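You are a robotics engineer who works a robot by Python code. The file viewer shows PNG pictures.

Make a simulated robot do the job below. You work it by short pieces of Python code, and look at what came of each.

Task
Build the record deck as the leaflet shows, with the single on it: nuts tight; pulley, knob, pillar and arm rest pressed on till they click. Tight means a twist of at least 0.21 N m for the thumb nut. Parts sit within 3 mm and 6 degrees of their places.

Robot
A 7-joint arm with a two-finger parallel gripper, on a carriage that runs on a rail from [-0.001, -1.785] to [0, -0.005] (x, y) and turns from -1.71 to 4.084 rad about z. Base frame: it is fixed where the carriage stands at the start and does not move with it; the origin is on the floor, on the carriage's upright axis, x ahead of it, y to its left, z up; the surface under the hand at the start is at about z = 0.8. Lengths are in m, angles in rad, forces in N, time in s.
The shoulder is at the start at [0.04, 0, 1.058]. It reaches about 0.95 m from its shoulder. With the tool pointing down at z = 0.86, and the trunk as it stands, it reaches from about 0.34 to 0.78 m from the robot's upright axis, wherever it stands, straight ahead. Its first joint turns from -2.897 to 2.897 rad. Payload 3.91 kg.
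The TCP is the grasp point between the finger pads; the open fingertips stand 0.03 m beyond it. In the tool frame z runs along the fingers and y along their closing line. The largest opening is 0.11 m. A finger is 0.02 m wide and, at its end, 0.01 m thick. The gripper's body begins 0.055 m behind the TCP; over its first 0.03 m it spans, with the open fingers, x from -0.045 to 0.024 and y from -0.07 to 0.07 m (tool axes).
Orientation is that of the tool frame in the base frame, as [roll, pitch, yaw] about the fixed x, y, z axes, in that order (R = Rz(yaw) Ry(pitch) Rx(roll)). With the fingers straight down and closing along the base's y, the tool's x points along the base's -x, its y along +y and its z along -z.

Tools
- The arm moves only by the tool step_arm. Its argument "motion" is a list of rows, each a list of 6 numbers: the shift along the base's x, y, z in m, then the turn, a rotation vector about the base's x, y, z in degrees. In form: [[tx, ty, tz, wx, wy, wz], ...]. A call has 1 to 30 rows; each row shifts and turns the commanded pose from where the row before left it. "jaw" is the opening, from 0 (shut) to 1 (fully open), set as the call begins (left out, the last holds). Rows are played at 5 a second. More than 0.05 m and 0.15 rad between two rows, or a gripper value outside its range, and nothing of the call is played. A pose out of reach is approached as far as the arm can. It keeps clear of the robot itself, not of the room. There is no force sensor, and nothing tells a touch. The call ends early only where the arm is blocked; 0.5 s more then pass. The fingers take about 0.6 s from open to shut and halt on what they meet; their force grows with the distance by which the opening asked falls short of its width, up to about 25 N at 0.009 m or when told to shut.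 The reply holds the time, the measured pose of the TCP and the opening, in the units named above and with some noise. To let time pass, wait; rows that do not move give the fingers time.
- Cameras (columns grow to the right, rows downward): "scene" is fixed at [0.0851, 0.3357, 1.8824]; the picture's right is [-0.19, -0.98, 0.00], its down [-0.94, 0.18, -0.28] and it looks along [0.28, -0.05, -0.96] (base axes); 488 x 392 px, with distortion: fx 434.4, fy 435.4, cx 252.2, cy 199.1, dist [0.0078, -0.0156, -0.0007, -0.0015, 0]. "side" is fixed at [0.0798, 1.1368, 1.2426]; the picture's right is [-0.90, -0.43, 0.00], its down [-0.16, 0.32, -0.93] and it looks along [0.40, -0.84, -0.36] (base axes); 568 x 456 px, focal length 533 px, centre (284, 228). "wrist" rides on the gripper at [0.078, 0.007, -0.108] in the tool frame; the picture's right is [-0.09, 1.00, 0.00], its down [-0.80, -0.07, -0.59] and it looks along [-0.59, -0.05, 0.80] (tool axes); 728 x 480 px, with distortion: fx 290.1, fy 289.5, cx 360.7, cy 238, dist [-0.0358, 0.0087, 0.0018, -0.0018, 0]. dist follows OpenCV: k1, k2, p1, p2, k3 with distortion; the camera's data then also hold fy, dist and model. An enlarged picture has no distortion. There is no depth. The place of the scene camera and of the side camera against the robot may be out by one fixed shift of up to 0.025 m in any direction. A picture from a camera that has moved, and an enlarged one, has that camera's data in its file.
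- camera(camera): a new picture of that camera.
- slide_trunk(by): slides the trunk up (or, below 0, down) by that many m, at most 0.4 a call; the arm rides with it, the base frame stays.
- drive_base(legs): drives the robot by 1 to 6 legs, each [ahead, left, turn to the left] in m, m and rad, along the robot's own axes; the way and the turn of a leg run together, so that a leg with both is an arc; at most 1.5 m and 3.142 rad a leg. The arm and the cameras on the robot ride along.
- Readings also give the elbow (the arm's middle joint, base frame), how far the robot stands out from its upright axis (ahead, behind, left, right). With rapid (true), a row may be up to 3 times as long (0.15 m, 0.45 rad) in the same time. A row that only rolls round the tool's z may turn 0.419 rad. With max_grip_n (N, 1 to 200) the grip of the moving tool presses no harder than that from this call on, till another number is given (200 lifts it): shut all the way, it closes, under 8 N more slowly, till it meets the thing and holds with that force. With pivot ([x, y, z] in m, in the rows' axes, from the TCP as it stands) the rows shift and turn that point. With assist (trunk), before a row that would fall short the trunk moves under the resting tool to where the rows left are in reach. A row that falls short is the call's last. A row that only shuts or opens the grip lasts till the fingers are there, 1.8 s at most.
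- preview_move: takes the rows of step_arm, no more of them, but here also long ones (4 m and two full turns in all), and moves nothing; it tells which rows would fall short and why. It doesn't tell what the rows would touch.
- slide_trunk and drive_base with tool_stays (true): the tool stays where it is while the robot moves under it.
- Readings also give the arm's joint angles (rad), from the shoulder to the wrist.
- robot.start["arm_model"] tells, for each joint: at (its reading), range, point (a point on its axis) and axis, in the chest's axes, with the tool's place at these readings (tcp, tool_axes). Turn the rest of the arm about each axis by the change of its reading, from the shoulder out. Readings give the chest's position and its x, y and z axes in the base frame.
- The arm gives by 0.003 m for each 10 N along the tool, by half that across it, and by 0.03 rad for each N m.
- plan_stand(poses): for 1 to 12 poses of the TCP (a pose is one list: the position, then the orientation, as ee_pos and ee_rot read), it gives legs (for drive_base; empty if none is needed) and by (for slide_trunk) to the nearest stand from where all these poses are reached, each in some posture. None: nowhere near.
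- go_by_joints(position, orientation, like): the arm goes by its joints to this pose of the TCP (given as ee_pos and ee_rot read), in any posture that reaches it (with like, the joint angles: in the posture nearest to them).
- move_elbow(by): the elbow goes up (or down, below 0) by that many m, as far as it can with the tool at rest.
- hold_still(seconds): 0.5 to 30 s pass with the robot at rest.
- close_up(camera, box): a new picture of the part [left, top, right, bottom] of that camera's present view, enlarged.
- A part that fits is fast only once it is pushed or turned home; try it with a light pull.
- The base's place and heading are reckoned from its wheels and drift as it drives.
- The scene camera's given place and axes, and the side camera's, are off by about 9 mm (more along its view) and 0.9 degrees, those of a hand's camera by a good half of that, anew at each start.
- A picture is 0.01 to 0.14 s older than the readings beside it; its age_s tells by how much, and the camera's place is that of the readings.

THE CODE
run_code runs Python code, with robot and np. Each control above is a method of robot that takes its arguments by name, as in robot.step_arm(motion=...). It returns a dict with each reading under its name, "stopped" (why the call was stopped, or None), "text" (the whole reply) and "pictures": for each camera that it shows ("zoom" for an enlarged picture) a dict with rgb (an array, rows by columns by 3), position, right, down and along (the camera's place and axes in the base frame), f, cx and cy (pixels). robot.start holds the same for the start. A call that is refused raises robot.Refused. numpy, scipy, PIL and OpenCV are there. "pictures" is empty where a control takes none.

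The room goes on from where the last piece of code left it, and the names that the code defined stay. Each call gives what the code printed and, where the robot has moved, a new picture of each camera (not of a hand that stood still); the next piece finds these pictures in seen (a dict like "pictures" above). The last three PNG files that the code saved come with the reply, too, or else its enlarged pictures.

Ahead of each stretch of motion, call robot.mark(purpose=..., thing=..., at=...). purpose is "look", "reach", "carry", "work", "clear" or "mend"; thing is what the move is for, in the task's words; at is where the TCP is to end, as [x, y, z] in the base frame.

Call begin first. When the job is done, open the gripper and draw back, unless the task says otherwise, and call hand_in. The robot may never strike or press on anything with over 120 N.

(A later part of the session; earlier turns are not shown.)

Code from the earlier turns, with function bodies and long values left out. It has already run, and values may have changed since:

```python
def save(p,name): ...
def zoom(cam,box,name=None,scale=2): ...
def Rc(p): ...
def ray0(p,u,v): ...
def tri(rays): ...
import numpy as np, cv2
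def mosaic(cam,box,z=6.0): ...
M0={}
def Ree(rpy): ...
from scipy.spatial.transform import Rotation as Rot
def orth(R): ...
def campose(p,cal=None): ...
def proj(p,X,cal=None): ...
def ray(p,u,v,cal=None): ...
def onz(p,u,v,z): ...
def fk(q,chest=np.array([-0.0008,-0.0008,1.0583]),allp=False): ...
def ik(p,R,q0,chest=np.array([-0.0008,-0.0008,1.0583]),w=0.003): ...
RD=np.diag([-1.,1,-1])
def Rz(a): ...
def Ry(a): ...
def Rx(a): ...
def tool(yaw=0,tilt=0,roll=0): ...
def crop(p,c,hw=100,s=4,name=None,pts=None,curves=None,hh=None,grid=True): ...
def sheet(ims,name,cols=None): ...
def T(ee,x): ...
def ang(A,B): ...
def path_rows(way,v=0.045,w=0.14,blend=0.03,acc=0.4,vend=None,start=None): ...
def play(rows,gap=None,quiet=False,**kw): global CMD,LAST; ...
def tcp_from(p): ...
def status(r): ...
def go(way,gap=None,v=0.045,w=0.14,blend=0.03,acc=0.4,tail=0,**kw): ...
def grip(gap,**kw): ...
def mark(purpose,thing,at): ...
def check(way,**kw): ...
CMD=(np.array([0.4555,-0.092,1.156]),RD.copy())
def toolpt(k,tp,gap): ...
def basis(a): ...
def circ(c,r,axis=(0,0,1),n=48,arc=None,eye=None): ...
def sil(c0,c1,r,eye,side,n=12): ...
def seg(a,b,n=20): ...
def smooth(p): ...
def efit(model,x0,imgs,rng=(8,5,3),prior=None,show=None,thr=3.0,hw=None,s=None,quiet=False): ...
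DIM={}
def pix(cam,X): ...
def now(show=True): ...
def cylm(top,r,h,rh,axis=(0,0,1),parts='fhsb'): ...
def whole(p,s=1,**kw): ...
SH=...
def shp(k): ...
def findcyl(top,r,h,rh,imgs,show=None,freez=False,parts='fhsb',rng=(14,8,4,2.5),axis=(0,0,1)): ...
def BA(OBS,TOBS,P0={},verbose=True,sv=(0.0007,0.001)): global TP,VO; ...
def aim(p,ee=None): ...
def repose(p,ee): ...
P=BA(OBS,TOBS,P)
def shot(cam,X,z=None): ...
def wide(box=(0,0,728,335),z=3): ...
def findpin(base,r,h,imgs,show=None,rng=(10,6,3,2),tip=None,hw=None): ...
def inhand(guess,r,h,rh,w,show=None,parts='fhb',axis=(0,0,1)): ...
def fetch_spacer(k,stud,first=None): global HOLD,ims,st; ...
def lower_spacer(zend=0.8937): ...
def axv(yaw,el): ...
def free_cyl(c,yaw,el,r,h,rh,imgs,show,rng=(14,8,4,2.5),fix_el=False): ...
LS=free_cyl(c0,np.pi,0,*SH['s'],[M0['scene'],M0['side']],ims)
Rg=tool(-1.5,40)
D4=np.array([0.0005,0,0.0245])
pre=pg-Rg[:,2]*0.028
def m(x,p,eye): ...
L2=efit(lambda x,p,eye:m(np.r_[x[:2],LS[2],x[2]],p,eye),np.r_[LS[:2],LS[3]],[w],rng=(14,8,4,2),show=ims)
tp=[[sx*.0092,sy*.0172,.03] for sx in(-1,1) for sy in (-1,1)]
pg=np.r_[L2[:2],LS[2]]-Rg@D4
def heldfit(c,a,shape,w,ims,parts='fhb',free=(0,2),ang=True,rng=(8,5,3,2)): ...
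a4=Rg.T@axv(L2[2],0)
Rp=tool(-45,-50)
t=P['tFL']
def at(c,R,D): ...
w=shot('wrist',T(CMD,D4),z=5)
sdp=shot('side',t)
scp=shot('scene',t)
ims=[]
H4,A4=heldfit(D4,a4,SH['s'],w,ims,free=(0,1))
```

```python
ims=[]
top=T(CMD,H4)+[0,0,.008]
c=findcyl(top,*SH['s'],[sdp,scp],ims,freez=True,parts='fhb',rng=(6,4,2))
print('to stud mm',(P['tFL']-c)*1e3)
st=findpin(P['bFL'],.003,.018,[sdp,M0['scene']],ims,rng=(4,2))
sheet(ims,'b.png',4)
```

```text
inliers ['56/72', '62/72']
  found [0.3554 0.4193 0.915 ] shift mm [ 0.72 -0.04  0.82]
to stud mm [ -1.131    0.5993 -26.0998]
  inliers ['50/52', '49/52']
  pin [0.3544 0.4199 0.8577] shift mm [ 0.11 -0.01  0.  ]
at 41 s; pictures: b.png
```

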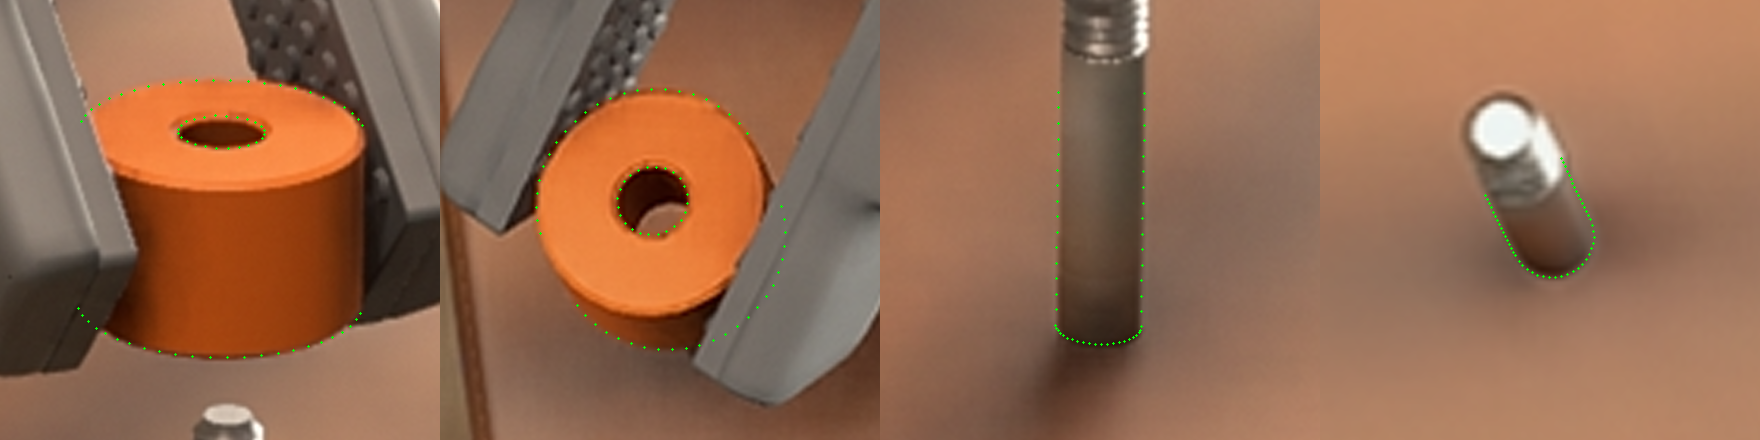

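```python
p0=CMD[0]+[-0.001,0.0006,0]
go([(p0+[0,0,-0.005],Rp,0.008),(p0+[0,0,-0.036],Rp,0.01)],blend=0.003)
w=shot('wrist',T(CMD,D4),z=5); sdp=shot('side',t); ims=[]
H4b,A4b=heldfit(H4,A4,SH['s'],w,ims,free=(0,1))
sheet([whole(w,grid=False),whole(sdp,grid=False)],'c.png',2)
assert np.linalg.norm(H4b-H4)<0.0015 and abs(LAST['ee_pos'][2]-CMD[0][2])<0.003
mark('clear','spacer',CMD[0]+[0,0,0.06]); grip(0.036,quiet=True)
sp=P['spT']; mark('reach','deck plate',np.r_[sp[:2],0.871])
go([(CMD[0]+[0.008,-0.008,0.075],Rp),(np.r_[sp[:2],0.98],RD),(np.r_[sp[:2],0.915],RD)],blend=[0.035,0.035],gap=0.036)
W5=wide(); ims=[]
st=findpin(P['spC'],.0035,.03,[W5],ims,tip=(P['spT'][2]-P['spC'][2],.0024))
sheet(ims,'b.png')
```

```text
t=42.5 cmd=[0.3668 0.407  0.8864] ee-cmd=[-1.7  0.5  0. ] gap=0.023 q= [-0.36, 0.822, 0.314, 1.763, 0.799, 0.955, 0.784] trunk 1.0575
  inliers ['57/72']
  held mm [-0.54 -0.11 24.5 ] axis [ 0.7667  0.007  -0.642 ] turned deg -0.3332580626185889
t=46.3 cmd=[ 0.4251 -0.0174  0.915 ] ee-cmd=[-0.3 -1.2 -1.2] gap=0.0354 q= [0.051, 0.337, 0.005, 2.243, 0.0, 0.56, -0.044] trunk 1.0575
  inliers ['66/72']
  pin [ 0.425  -0.0183  0.8382] shift mm [-0.18 -0.91  0.  ]
at 46 s; pictures: scene, wrist, side, c.png, b.png
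```

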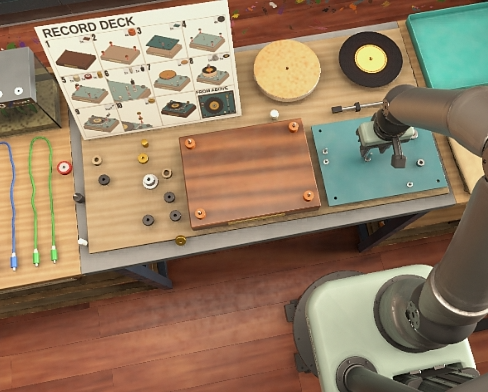

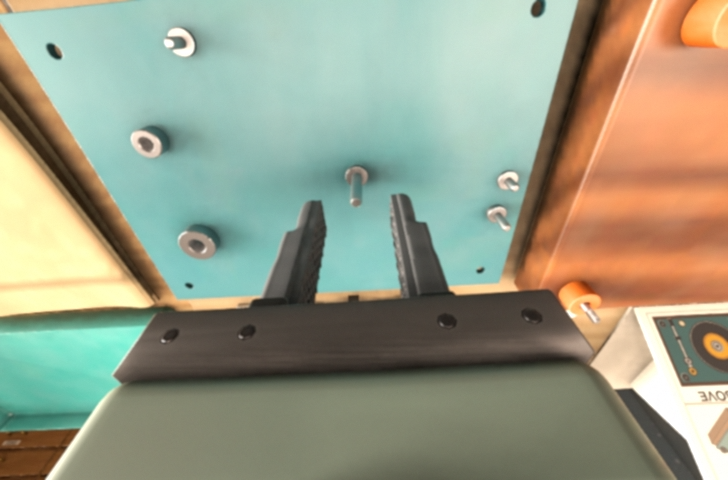

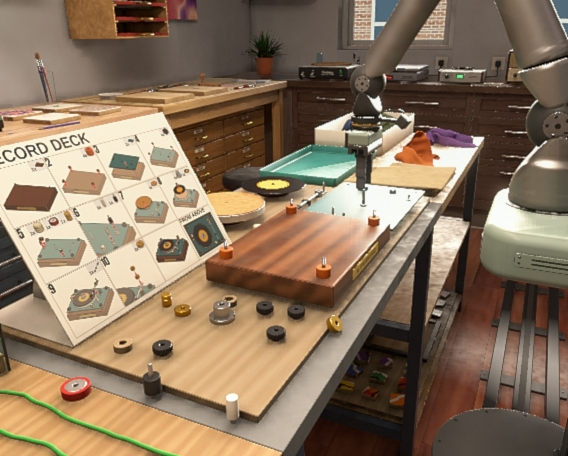

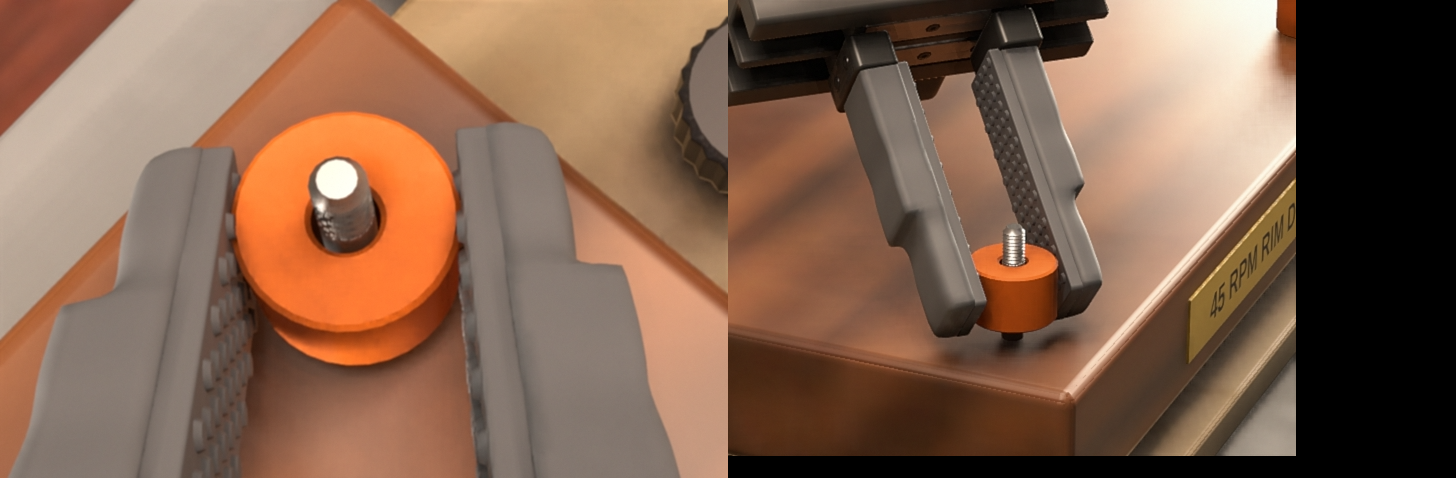

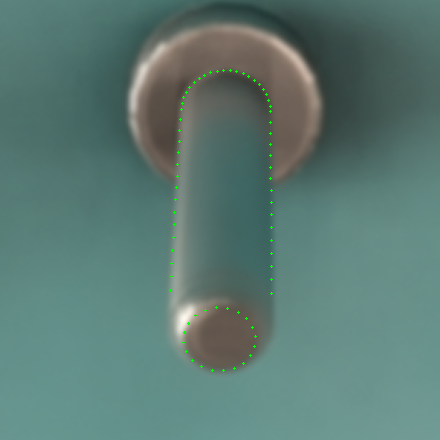

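```python
ims=[]; FX=[M0['scene'],M0['side']]
ZP=P['hBL'][2]; PF={}
for k in ['hBL','hBR','hFL','hFR']:
    x=efit(lambda x,p,eye:[circ(np.r_[x[:2],ZP],x[2],n=32)],np.r_[P[k][:2],.004],[M0['scene']],rng=(3,2),show=ims); PF[k]=np.r_[x[:2],ZP]; print(k,x)
for k,r,rh,h in [('sockP',.0143,.0065,.01),('sockR',.009,.0045,.01)]:
    def m(x,p,eye): return cylm(None,x[3],x[2]-ZP,x[4])(x[:3],eye)
    x=efit(m,np.r_[P[k],r,rh],FX,rng=(5,3,2),show=ims); PF[k]=x[:3]; DIM[k]=x; print(k,x)
sheet(ims,'b.png',4)
for k in ['spT','spC','pinI','pinP','pinK','cBL','cBR','cFL','cFR']: PF[k]=P[k].copy()
ey=(PF['hBL']-PF['hBR']+PF['hFL']-PF['hFR']); ex=(PF['hBL']-PF['hFL']+PF['hBR']-PF['hFR'])
yawP=(np.arctan2(-ey[0],ey[1])*264+np.arctan2(ex[1],ex[0])*184)/448; print('plate yaw',np.degrees(yawP),np.linalg.norm(ey)/2,np.linalg.norm(ex)/2)
OP=np.r_[P['spT'][:2],ZP]
PL={k:Rz(np.degrees(yawP)).T@(v-OP) for k,v in PF.items()}
for k,v in PL.items(): print(k,np.round(v*1e3,1))
ey=(P['tBL']-P['tBR']+P['tFL']-P['tFR']); ex=(P['tBL']-P['tFL']+P['tBR']-P['tFR'])
yawS=(np.arctan2(-ey[0],ey[1])*264+np.arctan2(ex[1],ex[0])*184)/448; print('stud yaw',np.degrees(yawS),np.linalg.norm(ey)/2,np.linalg.norm(ex)/2)
CS=np.mean([P[k] for k in ['tBL','tBR','tFL','tFR']],0); CH=np.mean([PL[k] for k in ['hBL','hBR','hFL','hFR']],0)
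SPG=CS[:2]-(Rz(np.degrees(yawS))@CH)[:2]; print('spindle goal',SPG)
```

```text
inliers ['32/32']
hBL [0.5239 0.0826 0.0038]
  inliers ['32/32']
hBR [ 0.5191 -0.1806  0.0038]
  inliers ['32/32']
hFL [0.3402 0.086  0.0038]
  inliers ['32/32']
hFR [ 0.3356 -0.1772  0.0038]
  inliers ['82/96', '64/96']
sockP [ 0.4676 -0.1456  0.8466  0.0137  0.0064]
  inliers ['62/96', '76/96']
sockR [ 0.3881 -0.1448  0.8448  0.0088  0.0045]
plate yaw -1.040141615965459 0.26318035421531755 0.18357663417830905
hBL [ 96.9 101.8   0. ]
hBR [  96.9 -161.4    0. ]
hFL [-86.7 101.8   0. ]
hFR [ -86.6 -161.4    0. ]
sockP [  44.8 -127.4   11.5]
sockR [ -34.7 -128.     9.7]
spT [ 0.   0.  39.6]
spC [0.1 0.1 3.2]
pinI [ 36.7 102.4  22.6]
pinP [ 10.1 105.4  14.5]
pinK [-84.4 -87.9  14.1]
cBL [114.3 121.6   0. ]
cBR [ 114.5 -180.7   -0.1]
cFL [-104.1  121.8   -0.1]
cFR [-104.6 -180.6    0. ]
stud yaw -1.0722403580208173 0.2631037819781616 0.1834655349640942
spindle goal [0.439  0.3164]
at 46 s; pictures: b.png
```

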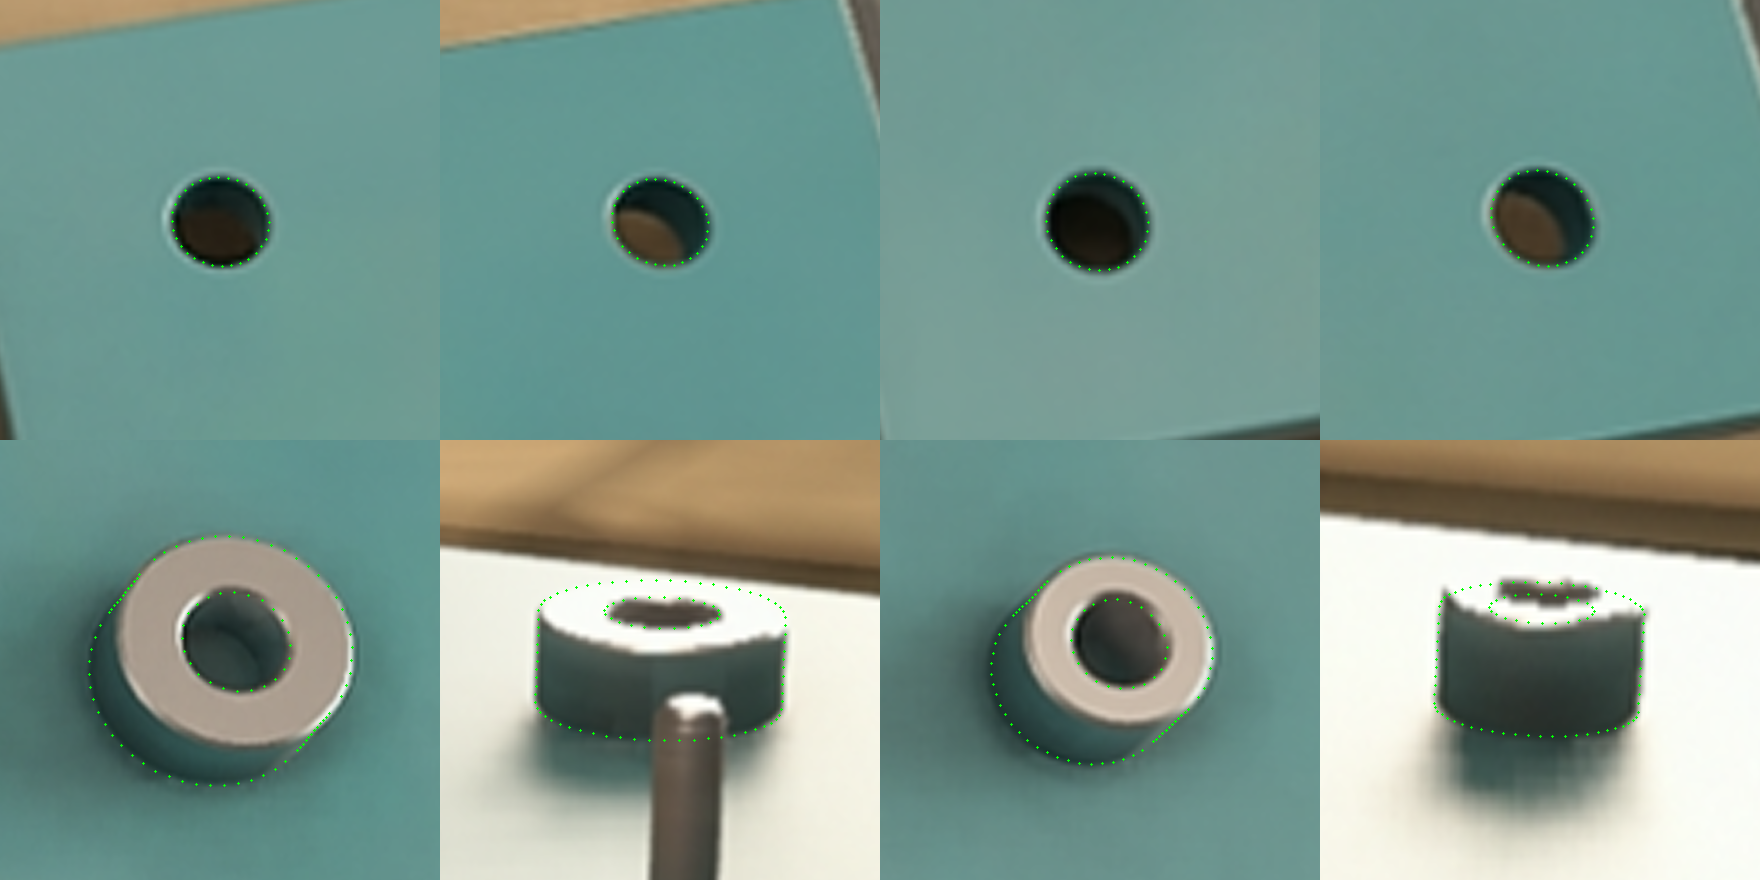

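```python
g=np.r_[st[0]+0.0005,st[1],0.8702]
go([(g,RD)],v=0.018,quiet=True,gap=0.022); grip(0.0)
mark('carry','deck plate',np.r_[SPG,0.9135])
go([(g+[0,0,0.016],RD)],v=0.008)
lib=r'''
def plate_model(x,p,eye,edges=True):
    R=Rot.from_rotvec(x[3:6]).as_matrix(); W=lambda v:x[:3]+np.asarray(v)@R.T; n=R[:,2]; out=[]
    if p['cam']!='side':
        for k in ['hBL','hBR','hFL','hFR']: out.append(circ(W(PL[k]),.0038,n,n=20))
    C=[np.array(v) for v in [(0.1144,0.1217,0),(0.1144,-0.1807,0),(-0.1044,-0.1807,0),(-0.1044,0.1217,0)]]
    for i in range(4): out.append(seg(W(C[i]),W(C[(i+1)%4]),44)[2:-2])
    return out
def plate_fit(x0,imgs,show=None,rng=(14,8,4,2)):
    x=efit(plate_model,x0,imgs,rng=rng,show=show,s=None); R=Rot.from_rotvec(x[3:6]).as_matrix()
    print('plate origin',x[:3],'rot deg',np.degrees(x[3:6])); return x,R
'''
open('lib12.py','w').write(lib); exec(lib)
ms=mosaic('side',[290,165,435,245]); mc=mosaic('scene',[300,95,465,215]); mw=wide()
sheet([whole(ms,grid=False),whole(mc,grid=False)],'b.png',1)
```

```text
t=48.1 cmd=[ 0.4255 -0.0183  0.8702] ee-cmd=[-0.2  0.3  0.3] gap=0.0067 q= [0.051, 0.443, 0.003, 2.258, -0.002, 0.438, -0.042] trunk 1.0575
t=49.3 cmd=[ 0.4255 -0.0183  0.8862] ee-cmd=[-2.3 -0.2  0.4] gap=0.0068 q= [0.061, 0.403, 0.012, 2.257, 0.007, 0.482, -0.054] trunk 1.0575
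at 49 s; pictures: scene, wrist, side, b.png
```

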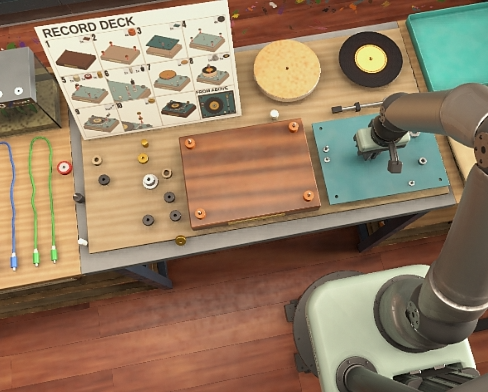

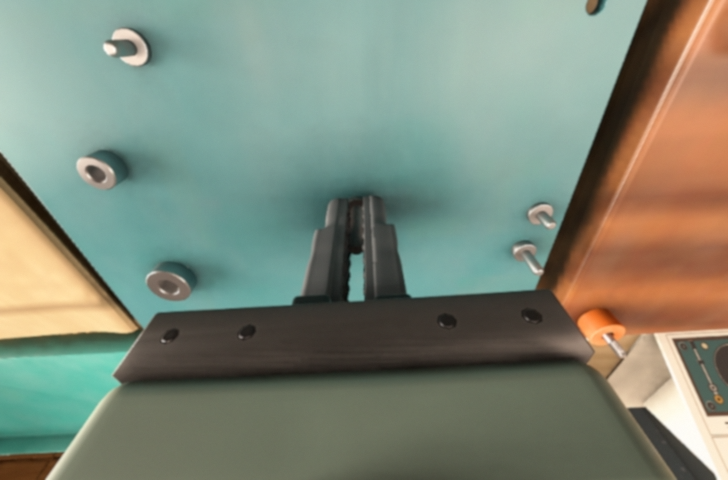

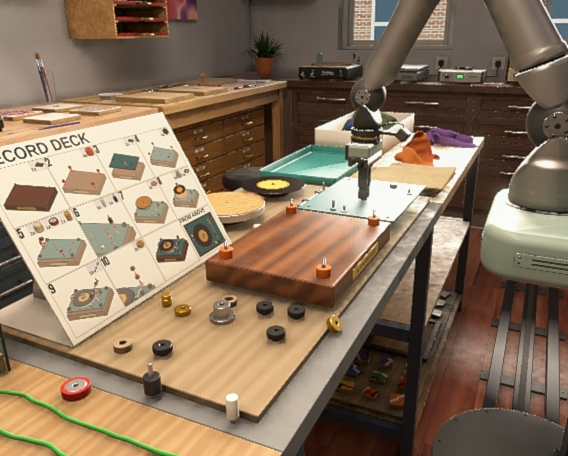

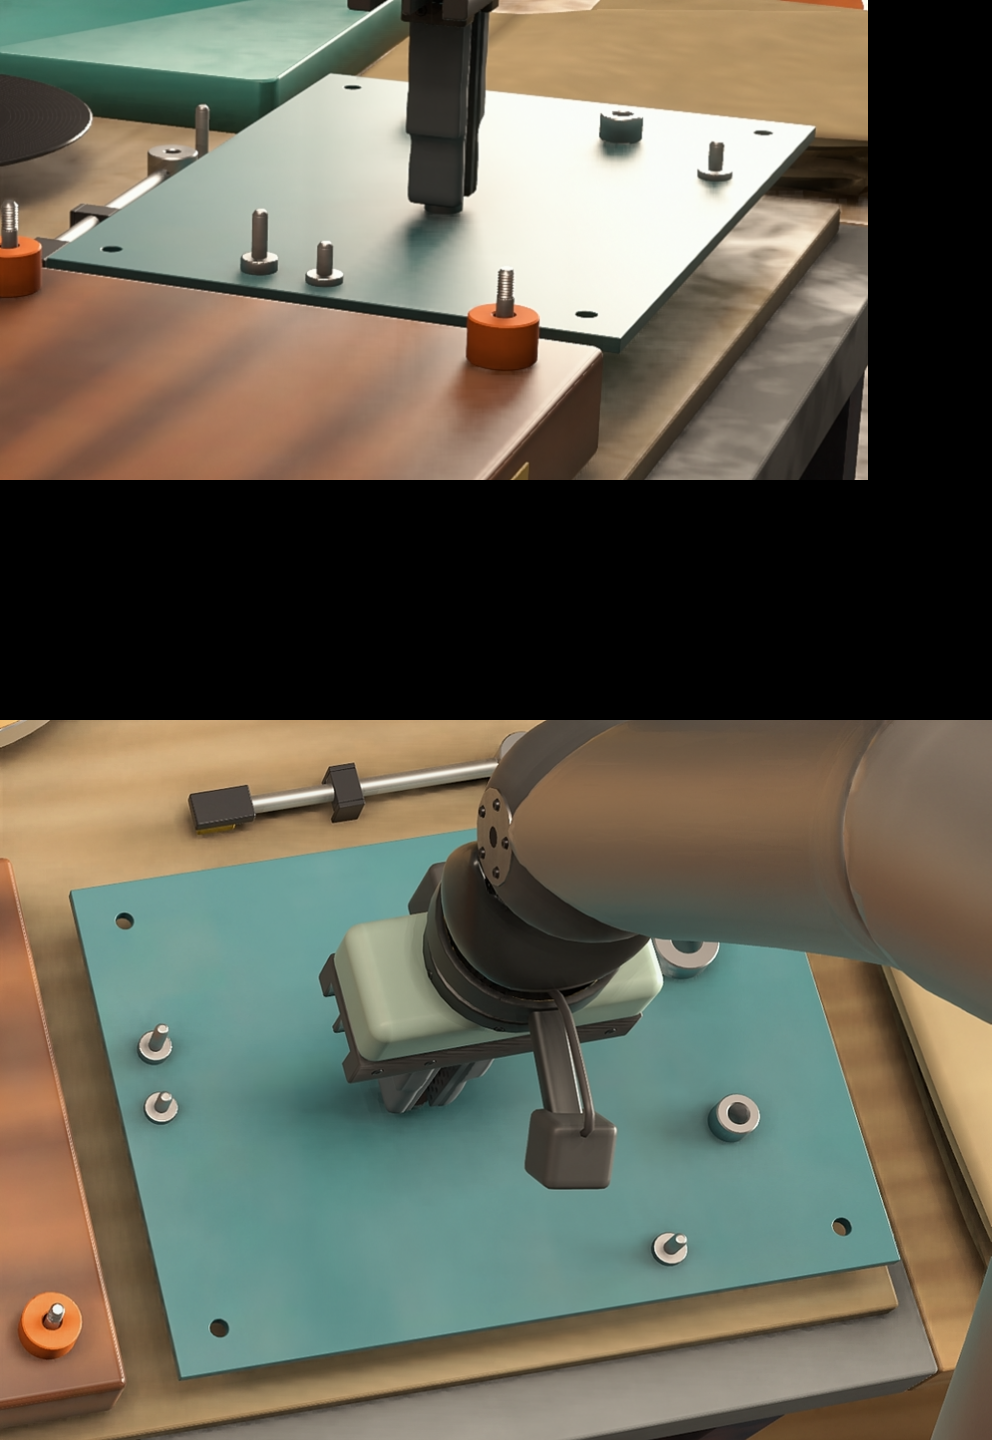

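```python
ims=[]
xp,RPl=plate_fit(np.r_[OP+[0,0,.015],0,0,yawP],[ms,mc],ims)
print('origin in tool',CMD[1].T@(xp[:3]-CMD[0]))
sheet(ims,'b.png')
```

```text
inliers ['94/160', '150/240']
plate origin [ 0.425  -0.0174  0.8484] rot deg [-0.2175 -0.047  -1.2799]
origin in tool [0.0005 0.0009 0.0378]
at 49 s; pictures: b.png
```

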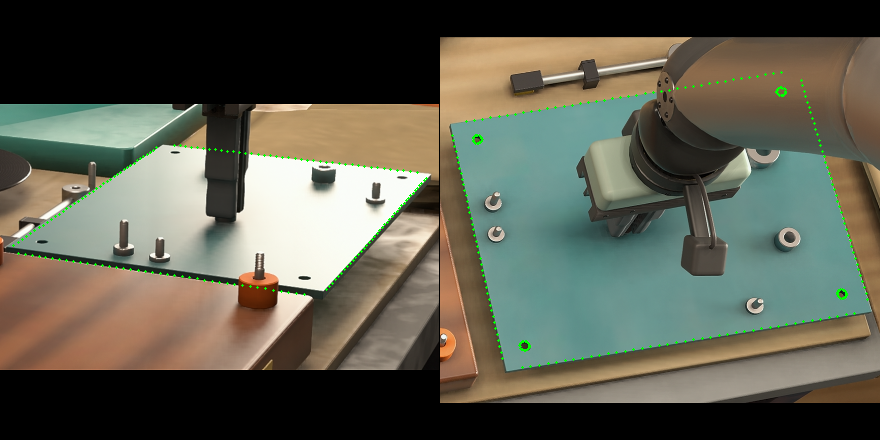

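```python
goal=np.r_[SPG+[0.0005,-0.0005],0.9375]
go([(np.r_[g[:2],0.96],RD,0.025),(np.r_[goal[:2],0.96],RD,0.035),(goal,RD,0.012)],blend=[0.022,0.018],acc=0.2)
lib=r'''
def plate_model(x,p,eye):
    R=Rot.from_rotvec(x[3:6]).as_matrix(); W=lambda v:x[:3]+np.asarray(v)@R.T; n=R[:,2]; out=[]
    for k in ['hBL','hBR','hFL','hFR']: out.append(circ(W(PL[k]),.0038,n,n=28))
    C=[np.array(v) for v in [(0.1144,0.1217,0),(0.1144,-0.1807,0),(-0.1044,-0.1807,0),(-0.1044,0.1217,0)]]
    for i in range(4):
        out.append(seg(W(C[i]),W(C[(i+1)%4]),34)[2:-2])
        if p['cam']=='side' and i==3: out.append(seg(W(C[i]-[0,0,x[6]]),W(C[0]-[0,0,x[6]]),34)[2:-2])
    return out
def plate_fit(x0,imgs,show=None,rng=(6,4,2.5,2)):
    x=efit(plate_model,x0,imgs,rng=rng); R=Rot.from_rotvec(x[3:6]).as_matrix()
    print('plate origin',x[:3],'rot deg',np.degrees(x[3:6]),'thick',x[6])
    if show is not None:
        for p in imgs: show.append(whole(p,grid=False,curves=[proj(p,np.vstack(plate_model(x,p,campose(p)[0])))]))
    return x,R
'''
open('lib12.py','w').write(lib); exec(lib)
ms=mosaic('side',[200,170,400,280]); mc=mosaic('scene',[170,105,330,228])
ims=[]
xp,RPl=plate_fit(np.r_[goal[:2]+[-.0005,.0005],goal[2]-0.0365,0,0,yawP,0.004],[ms,mc],ims)
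for k in ['BL','BR','FL','FR']: print(k,np.round((P['t'+k]-(xp[:3]+RPl@(PL['h'+k]-[0,0,xp[6]])))*1e3,2))
sheet(ims,'b.png',1)
```

```text
t=53.0 cmd=[0.4395 0.3159 0.9375] ee-cmd=[-1.4  1.5  0.5] gap=0.0068 q= [-0.564, 0.538, 0.14, 1.806, -0.098, 0.808, 0.754] trunk 1.0575
  inliers ['222/262', '149/232']
plate origin [0.439  0.3172 0.902 ] rot deg [-0.0585  0.427  -1.541 ] thick 0.005584622877621039
BL [-0.78 -0.04 -6.64]
BR [ 1.28  0.1  -7.01]
FL [-0.78 -1.46 -8.03]
FR [ 1.42 -1.54 -8.34]
at 53 s; pictures: scene, wrist, side, b.png
```

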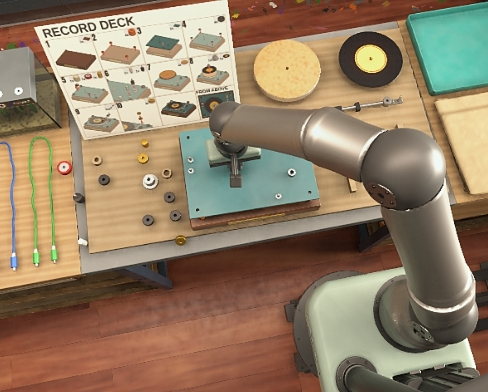

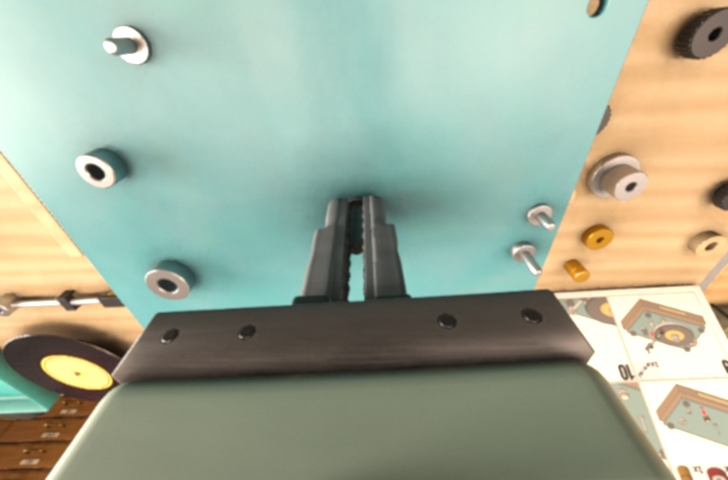

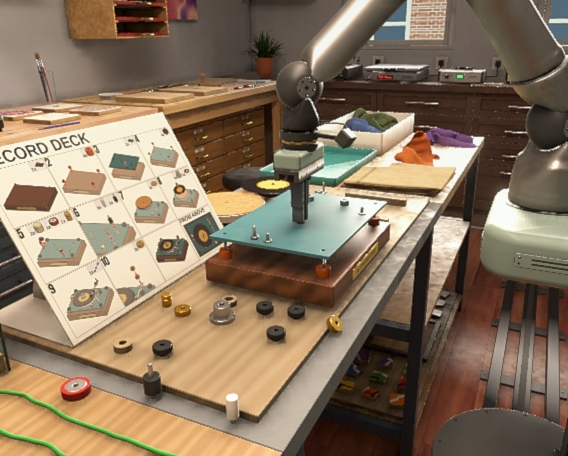

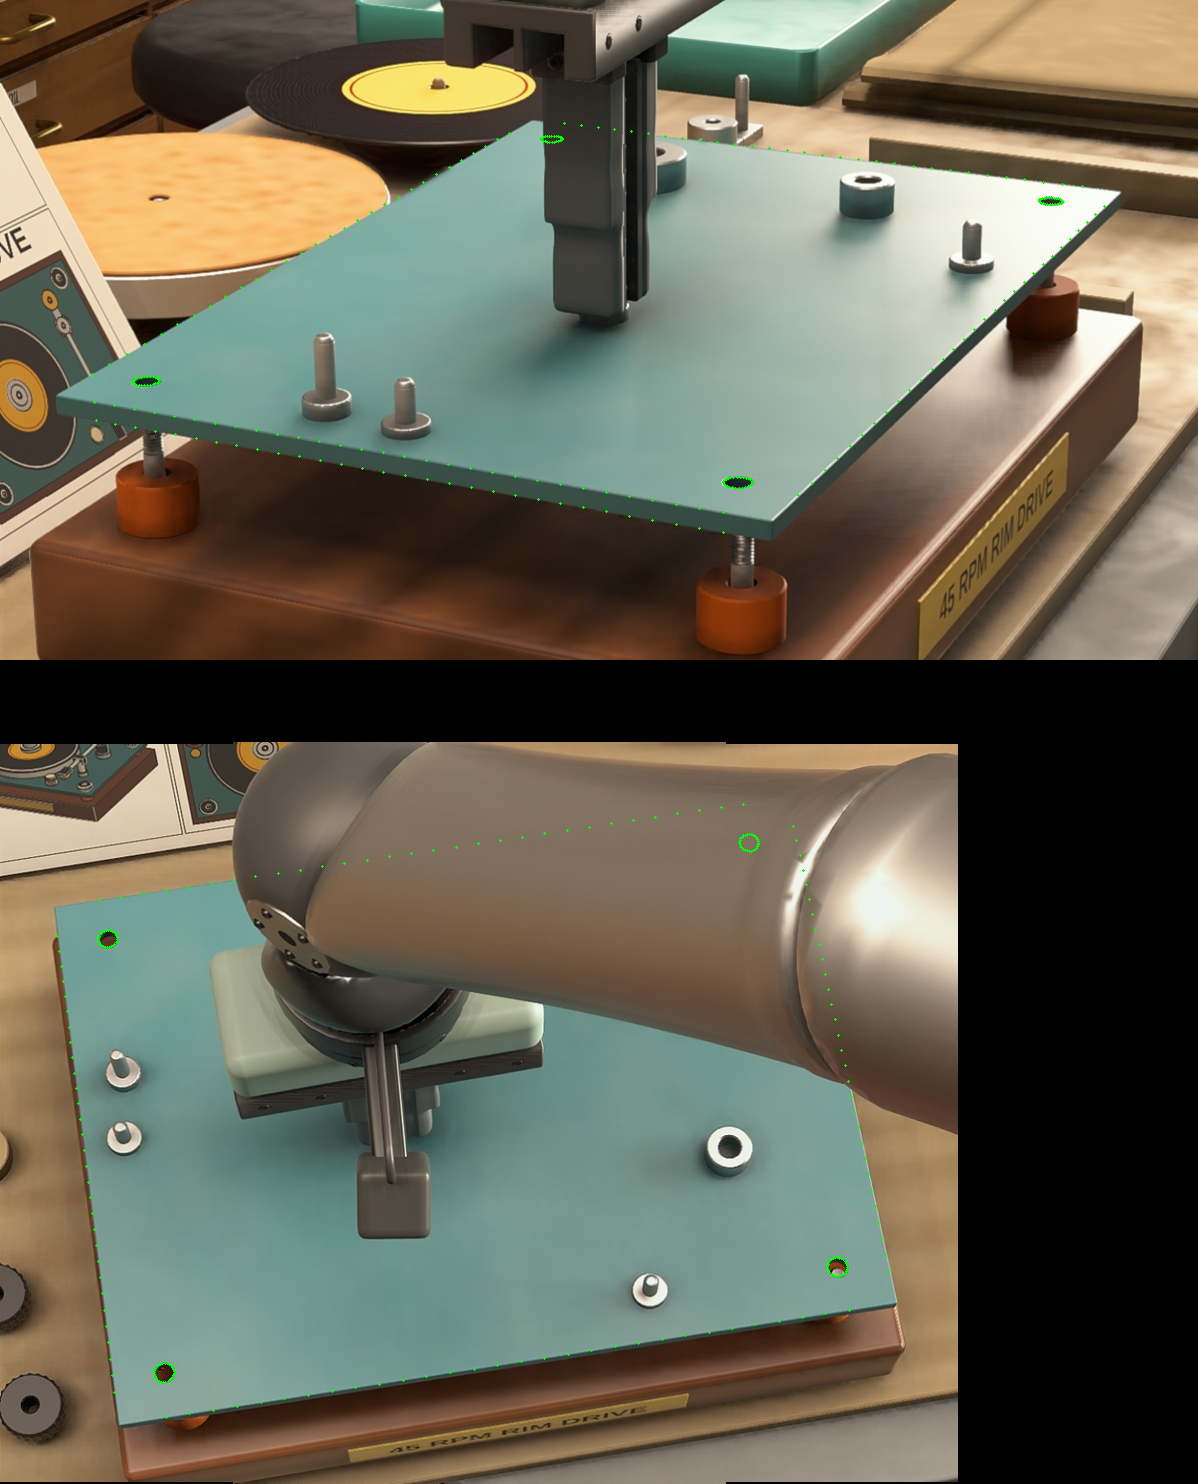

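```python
def plate_corr(xp,RPl,ztop):
    Rg_=Rz(np.degrees(yawS)); dR=Rg_@RPl.T; og=np.r_[SPG,ztop]
    return og+dR@(CMD[0]-xp[:3]), dR@CMD[1]
pc,Rc_=plate_corr(xp,RPl,0.8889+0.0055+0.003)
go([(pc,Rc_)],v=0.004)
ms=mosaic('side',[200,170,400,280]); mc=mosaic('scene',[170,105,330,228])
xp,RPl=plate_fit(np.r_[SPG,0.8974,0,0,yawS,0.0055],[ms,mc])
for k in ['BL','BR','FL','FR']: print(k,np.round((P['t'+k]-(xp[:3]+RPl@(PL['h'+k]-[0,0,xp[6]])))*1e3,2))
sheet([crop(mc,proj(mc,P['t'+k]),hw=30,s=6,grid=False) for k in ['BL','FL','FR']],'b.png')
```

```text
t=54.0 cmd=[0.4393 0.3151 0.9329] ee-cmd=[-0.1  2.6 -0. ] gap=0.0068 q= [-0.569, 0.539, 0.136, 1.822, -0.108, 0.782, 0.754] trunk 1.0575
  inliers ['229/262', '146/232']
plate origin [0.4393 0.3165 0.8971] rot deg [ 0.0295 -0.3145 -1.0789] thick 0.005610451729257138
BL [-0.35 -0.1  -3.15]
BR [-0.42  0.09 -3.07]
FL [-0.32 -0.04 -2.16]
FR [-0.24 -0.07 -2.03]
at 54 s; pictures: scene, wrist, side, b.png
```

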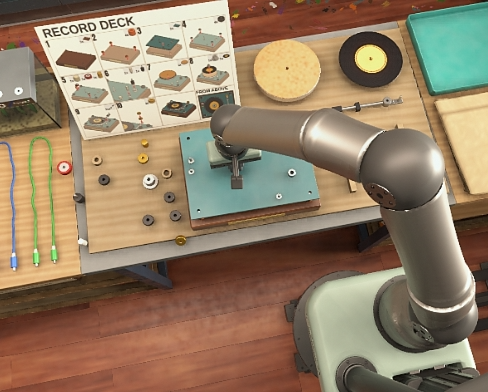

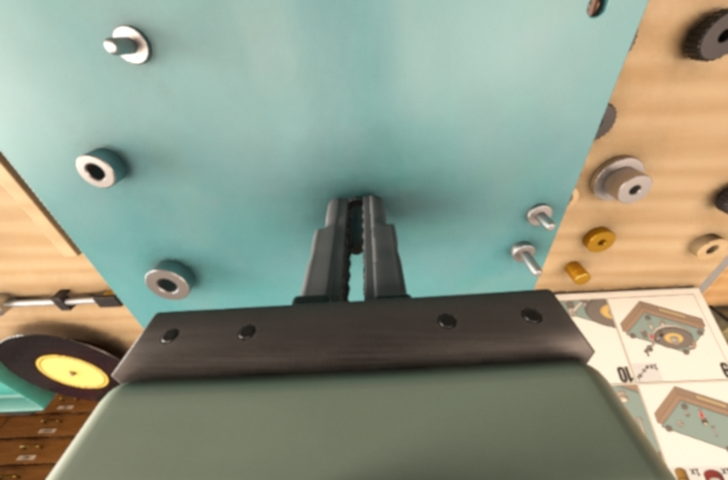

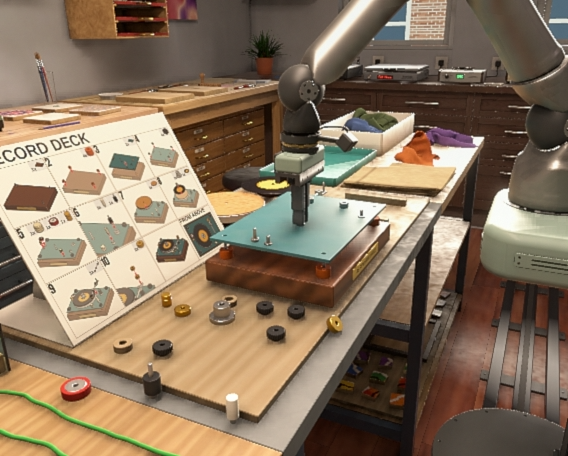

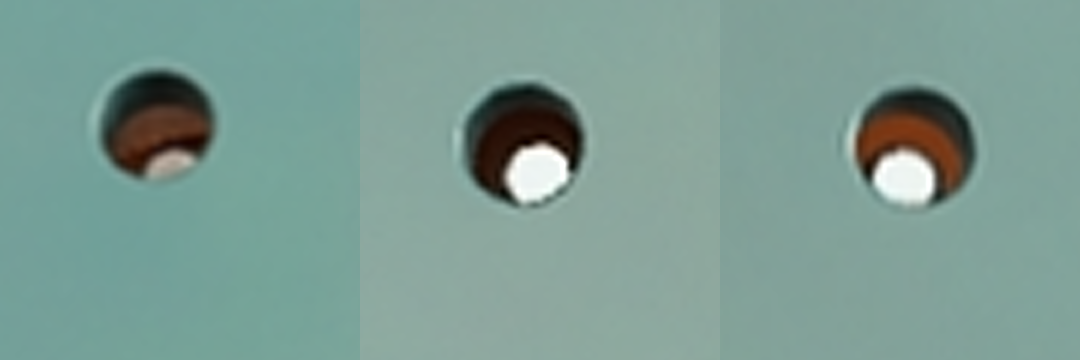

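```python
go([(CMD[0]+[-0.0003,0,-0.018],Ry(0.2)@CMD[1])],v=0.005)
ms=mosaic('side',[200,170,400,280]); mc=mosaic('scene',[170,105,330,228]); ims=[]
xp,RPl=plate_fit(np.r_[SPG,0.8793,0,0,yawS,0.0055],[ms,mc],ims)
for k in ['BL','BR','FL','FR']: print(k,np.round((P['t'+k]-(xp[:3]+RPl@(PL['h'+k]-[0,0,xp[6]])))*1e3,2))
whole(ms,grid=False,name='b.png');
```

```text
t=55.4 cmd=[0.439  0.3151 0.9149] ee-cmd=[-2.1  1.   1.2] gap=0.0068 q= [-0.572, 0.567, 0.131, 1.834, -0.113, 0.742, 0.759] trunk 1.0575
  inliers ['219/262', '137/232']
plate origin [0.4382 0.3157 0.8793] rot deg [-0.0216 -0.1807 -1.0641] thick 0.0056313173640261715
BL [ 0.8   0.69 14.96]
BR [ 0.66  0.88 14.8 ]
FL [ 0.84  0.8  15.52]
FR [ 0.84  0.77 15.41]
at 55 s; pictures: scene, wrist, side, b.png
```

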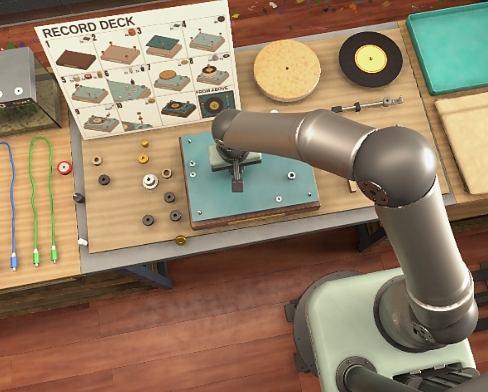

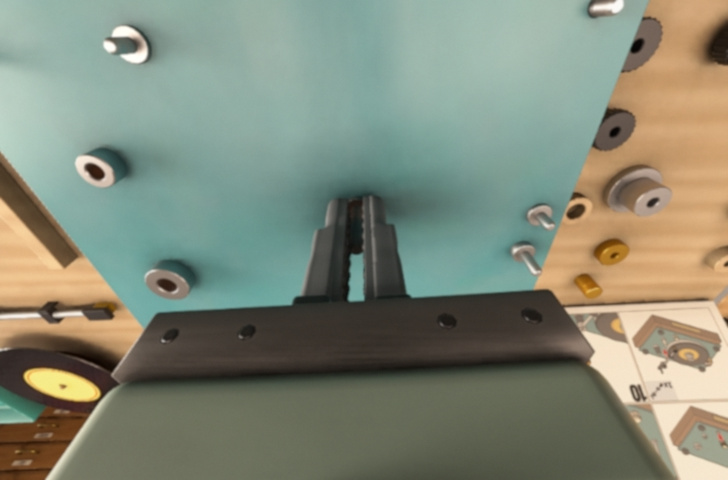

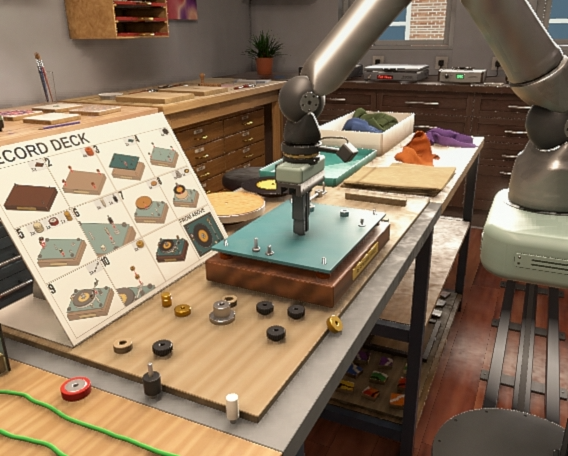

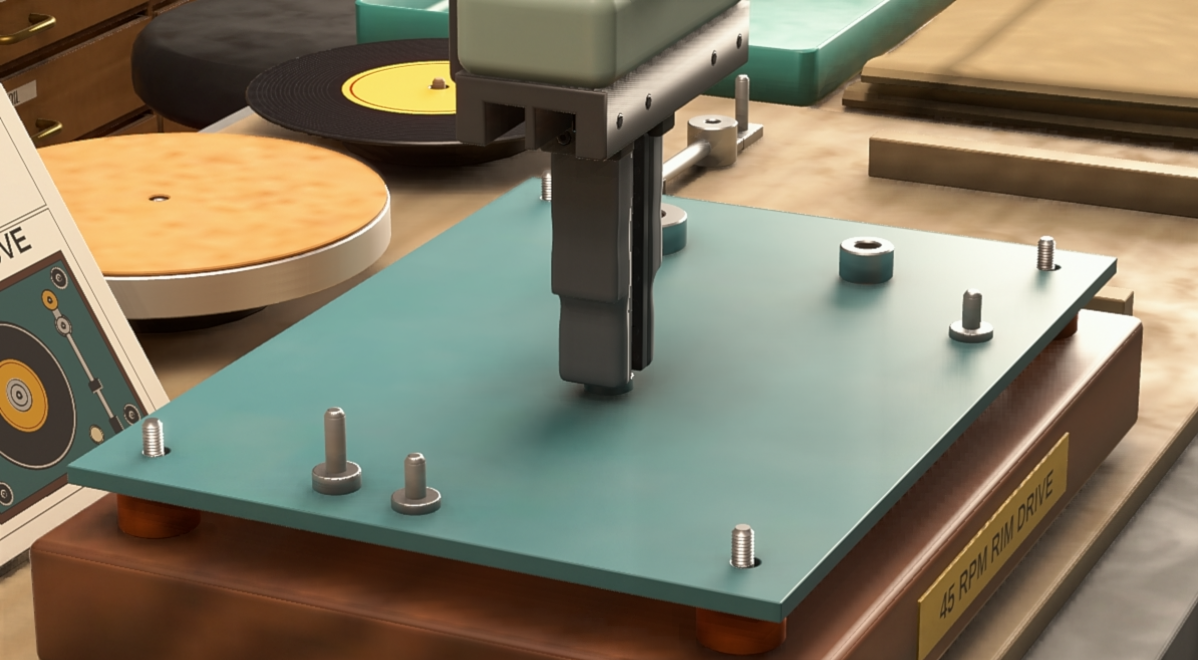

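```python
ZPL=0.8793; ZT=P['tFL'][2]
lib=r'''
def findtip(tip,imgs,show=None,rt=0.0019,r=0.003,h=0.008,rng=(10,6,3,2),freez=False):
    tip=np.array(tip,float)
    def m(x,p,eye):
        t=x if freez else np.r_[x,tip[2]]; a=t-[0,0,0.0015]; b=t-[0,0,h]
        return [sil(a,b,r,eye,1,12),sil(a,b,r,eye,-1,12),circ(t,rt,n=24)]
    x=efit(m,tip if freez else tip[:2],imgs,rng=rng,show=show,thr=1.5); x=x if freez else np.r_[x,tip[2]]
    print('  tip',x,'shift mm',np.round((x-tip)*1e3,2)); return x
'''
open('lib13.py','w').write(lib); exec(lib)
mark('clear','deck plate',CMD[0]+[0,0,0.05]); grip(0.038,quiet=True)
k='n3'; x,y,z=P[k]; print(P[k])
mark('reach','thumb nut',[x,y,0.845])
go([(np.r_[CMD[0][:2],0.972],RD),([x,y,0.95],tool(85)),([x,y,0.872],tool(90))],blend=0.025,w=0.145)
ims=[]; w=shot('wrist',P[k]); c=findcyl(P[k],*SH['n'],[w],ims)
sheet([whole(w,grid=False)]+ims,'b.png')
```

```text
[0.3735 0.4843 0.8264]
t=59.5 cmd=[0.3735 0.4843 0.872 ] ee-cmd=[-2.1 -0.6 -1. ] gap=0.0381 q= [-0.672, 0.852, 0.45, 1.522, -0.442, 0.871, -0.291] trunk 1.0575
  inliers ['51/96']
  found [0.3728 0.485  0.8264] shift mm [-0.67  0.69  0.  ]
at 59 s; pictures: scene, wrist, side, b.png
```

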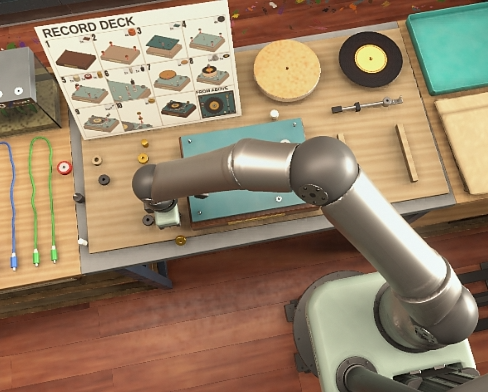

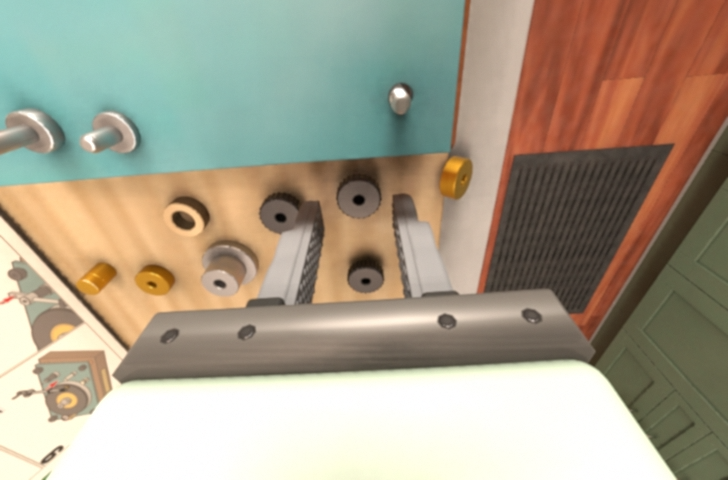

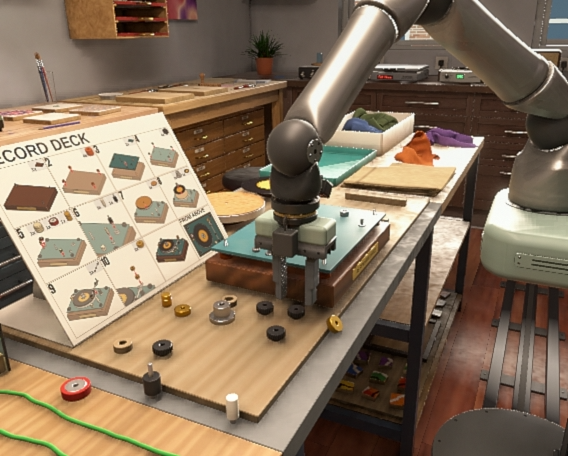

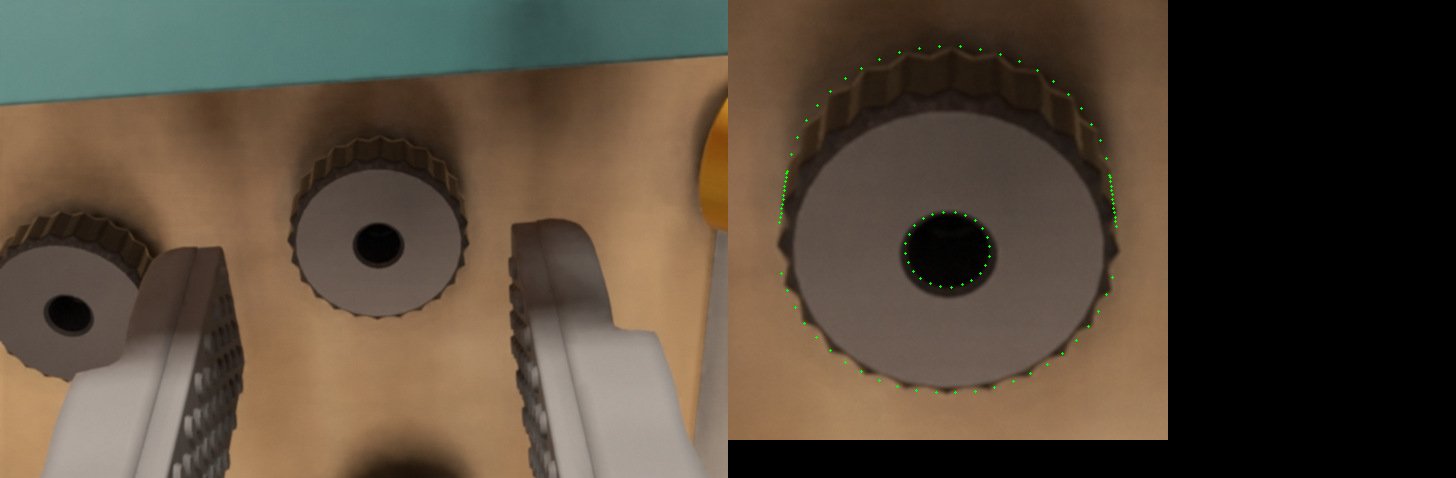

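```python
lib=r'''
def findring(top,radii,imgs,show=None,rng=(8,4,2),freez=False,freer=False):
    top=np.array(top,float); n=3 if freez else 2
    def m(x,p,eye):
        t=x[:3] if freez else np.r_[x[:2],top[2]]
        return [circ(t,r,n=36) for r in (x[n:] if freer else radii)]
    x=efit(m,np.r_[top[:n],radii] if freer else top[:n],imgs,rng=rng,show=show,thr=2); c=x[:3] if freez else np.r_[x[:2],top[2]]
    print('  ring',c,'shift mm',np.round((c-top)*1e3,2),x[n:]); return c
'''
open('lib14.py','w').write(lib); exec(lib)
c=findring(c,[.0125,.0039],[w],rng=(3,2),freer=True)
g=np.r_[c[:2],0.845]; go([(g,tool(90))],v=0.02,quiet=True); grip(0.0)
HN=np.array([0,0,0.845-0.8264])
stud='FR'; t=P['t'+stud]; yaw=np.degrees(np.arctan2(t[1],t[0]-.04))+172
pre=np.r_[t[:2],ZT+0.023+0.0336]
mark('carry','thumb nut',np.r_[t[:2],ZT+0.033])
go([(np.r_[g[:2],0.975],tool(105)),(np.r_[t[:2],0.975],tool(yaw-8)),(pre,tool(yaw))],blend=[0.04,0.02],w=0.145)
print(LAST['text'])
w=shot('wrist',T(CMD,[0,0,.04]),z=5); ims=[]
top=findring(T(CMD,HN),[.0125,.0039],[w],ims); HN=CMD[1].T@(top-CMD[0]); print('in hand',HN)
st=findtip(t,[w],ims); print('shift needed',(st-top)[:2]*1e3)
sdp=shot('side',t+[0,0,.015])
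sheet([whole(w,grid=False),whole(sdp,grid=False)]+ims,'b.png',2)
```

```text
inliers ['65/72']
  ring [0.3728 0.4853 0.8264] shift mm [-0.    0.31  0.  ] [0.0125 0.0038]
t=61.2 cmd=[0.3728 0.4853 0.845 ] ee-cmd=[-0.7  0.4  0.4] gap=0.0268 q= [-0.688, 0.895, 0.431, 1.522, -0.461, 0.826, -0.281] trunk 1.0575
t=64.9 cmd=[0.3495 0.1567 0.9455] ee-cmd=[-1.9  2.   0.1] gap=0.0268 q= [0.511, 0.377, 1.107, 2.34, -0.534, 0.698, -2.482] trunk 1.0575
time_s: 64.9
ee_pos: [0.3476, 0.1587, 0.9456]
ee_rot: [-3.14, 0.0, 0.331]
finger_gap: 0.0268
joint angles: [0.511, 0.377, 1.107, 2.34, -0.534, 0.698, -2.482]
elbow: [0.1912, -0.0459, 1.4027]
joints allow a turn about the tool's z of: [6.109, -1.047]
trunk travel left (down, up): [-0.503, 0.087]
robot x, y, heading: [-0.0019, -0.0005, 0.003]
stands out: [0.449, 0.209, 0.255, 1.994]
chest position: [0.0001, -0.0009, 1.0575]
chest axes: [[1.0, 0.0, 0.0001], [0.0, 1.0, 0.0], [-0.0001, 0.0, 1.0]]
  inliers ['47/72']
  ring [0.3496 0.1569 0.9269] shift mm [0.1  0.16 0.  ] []
in hand [ 0.0001 -0.0001  0.0186]
  inliers ['24/48']
  tip [0.3493 0.1555 0.8889] shift mm [-0.21 -1.23  0.  ]
shift needed [-0.3117 -1.3917]
at 65 s; pictures: scene, wrist, side, b.png
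```

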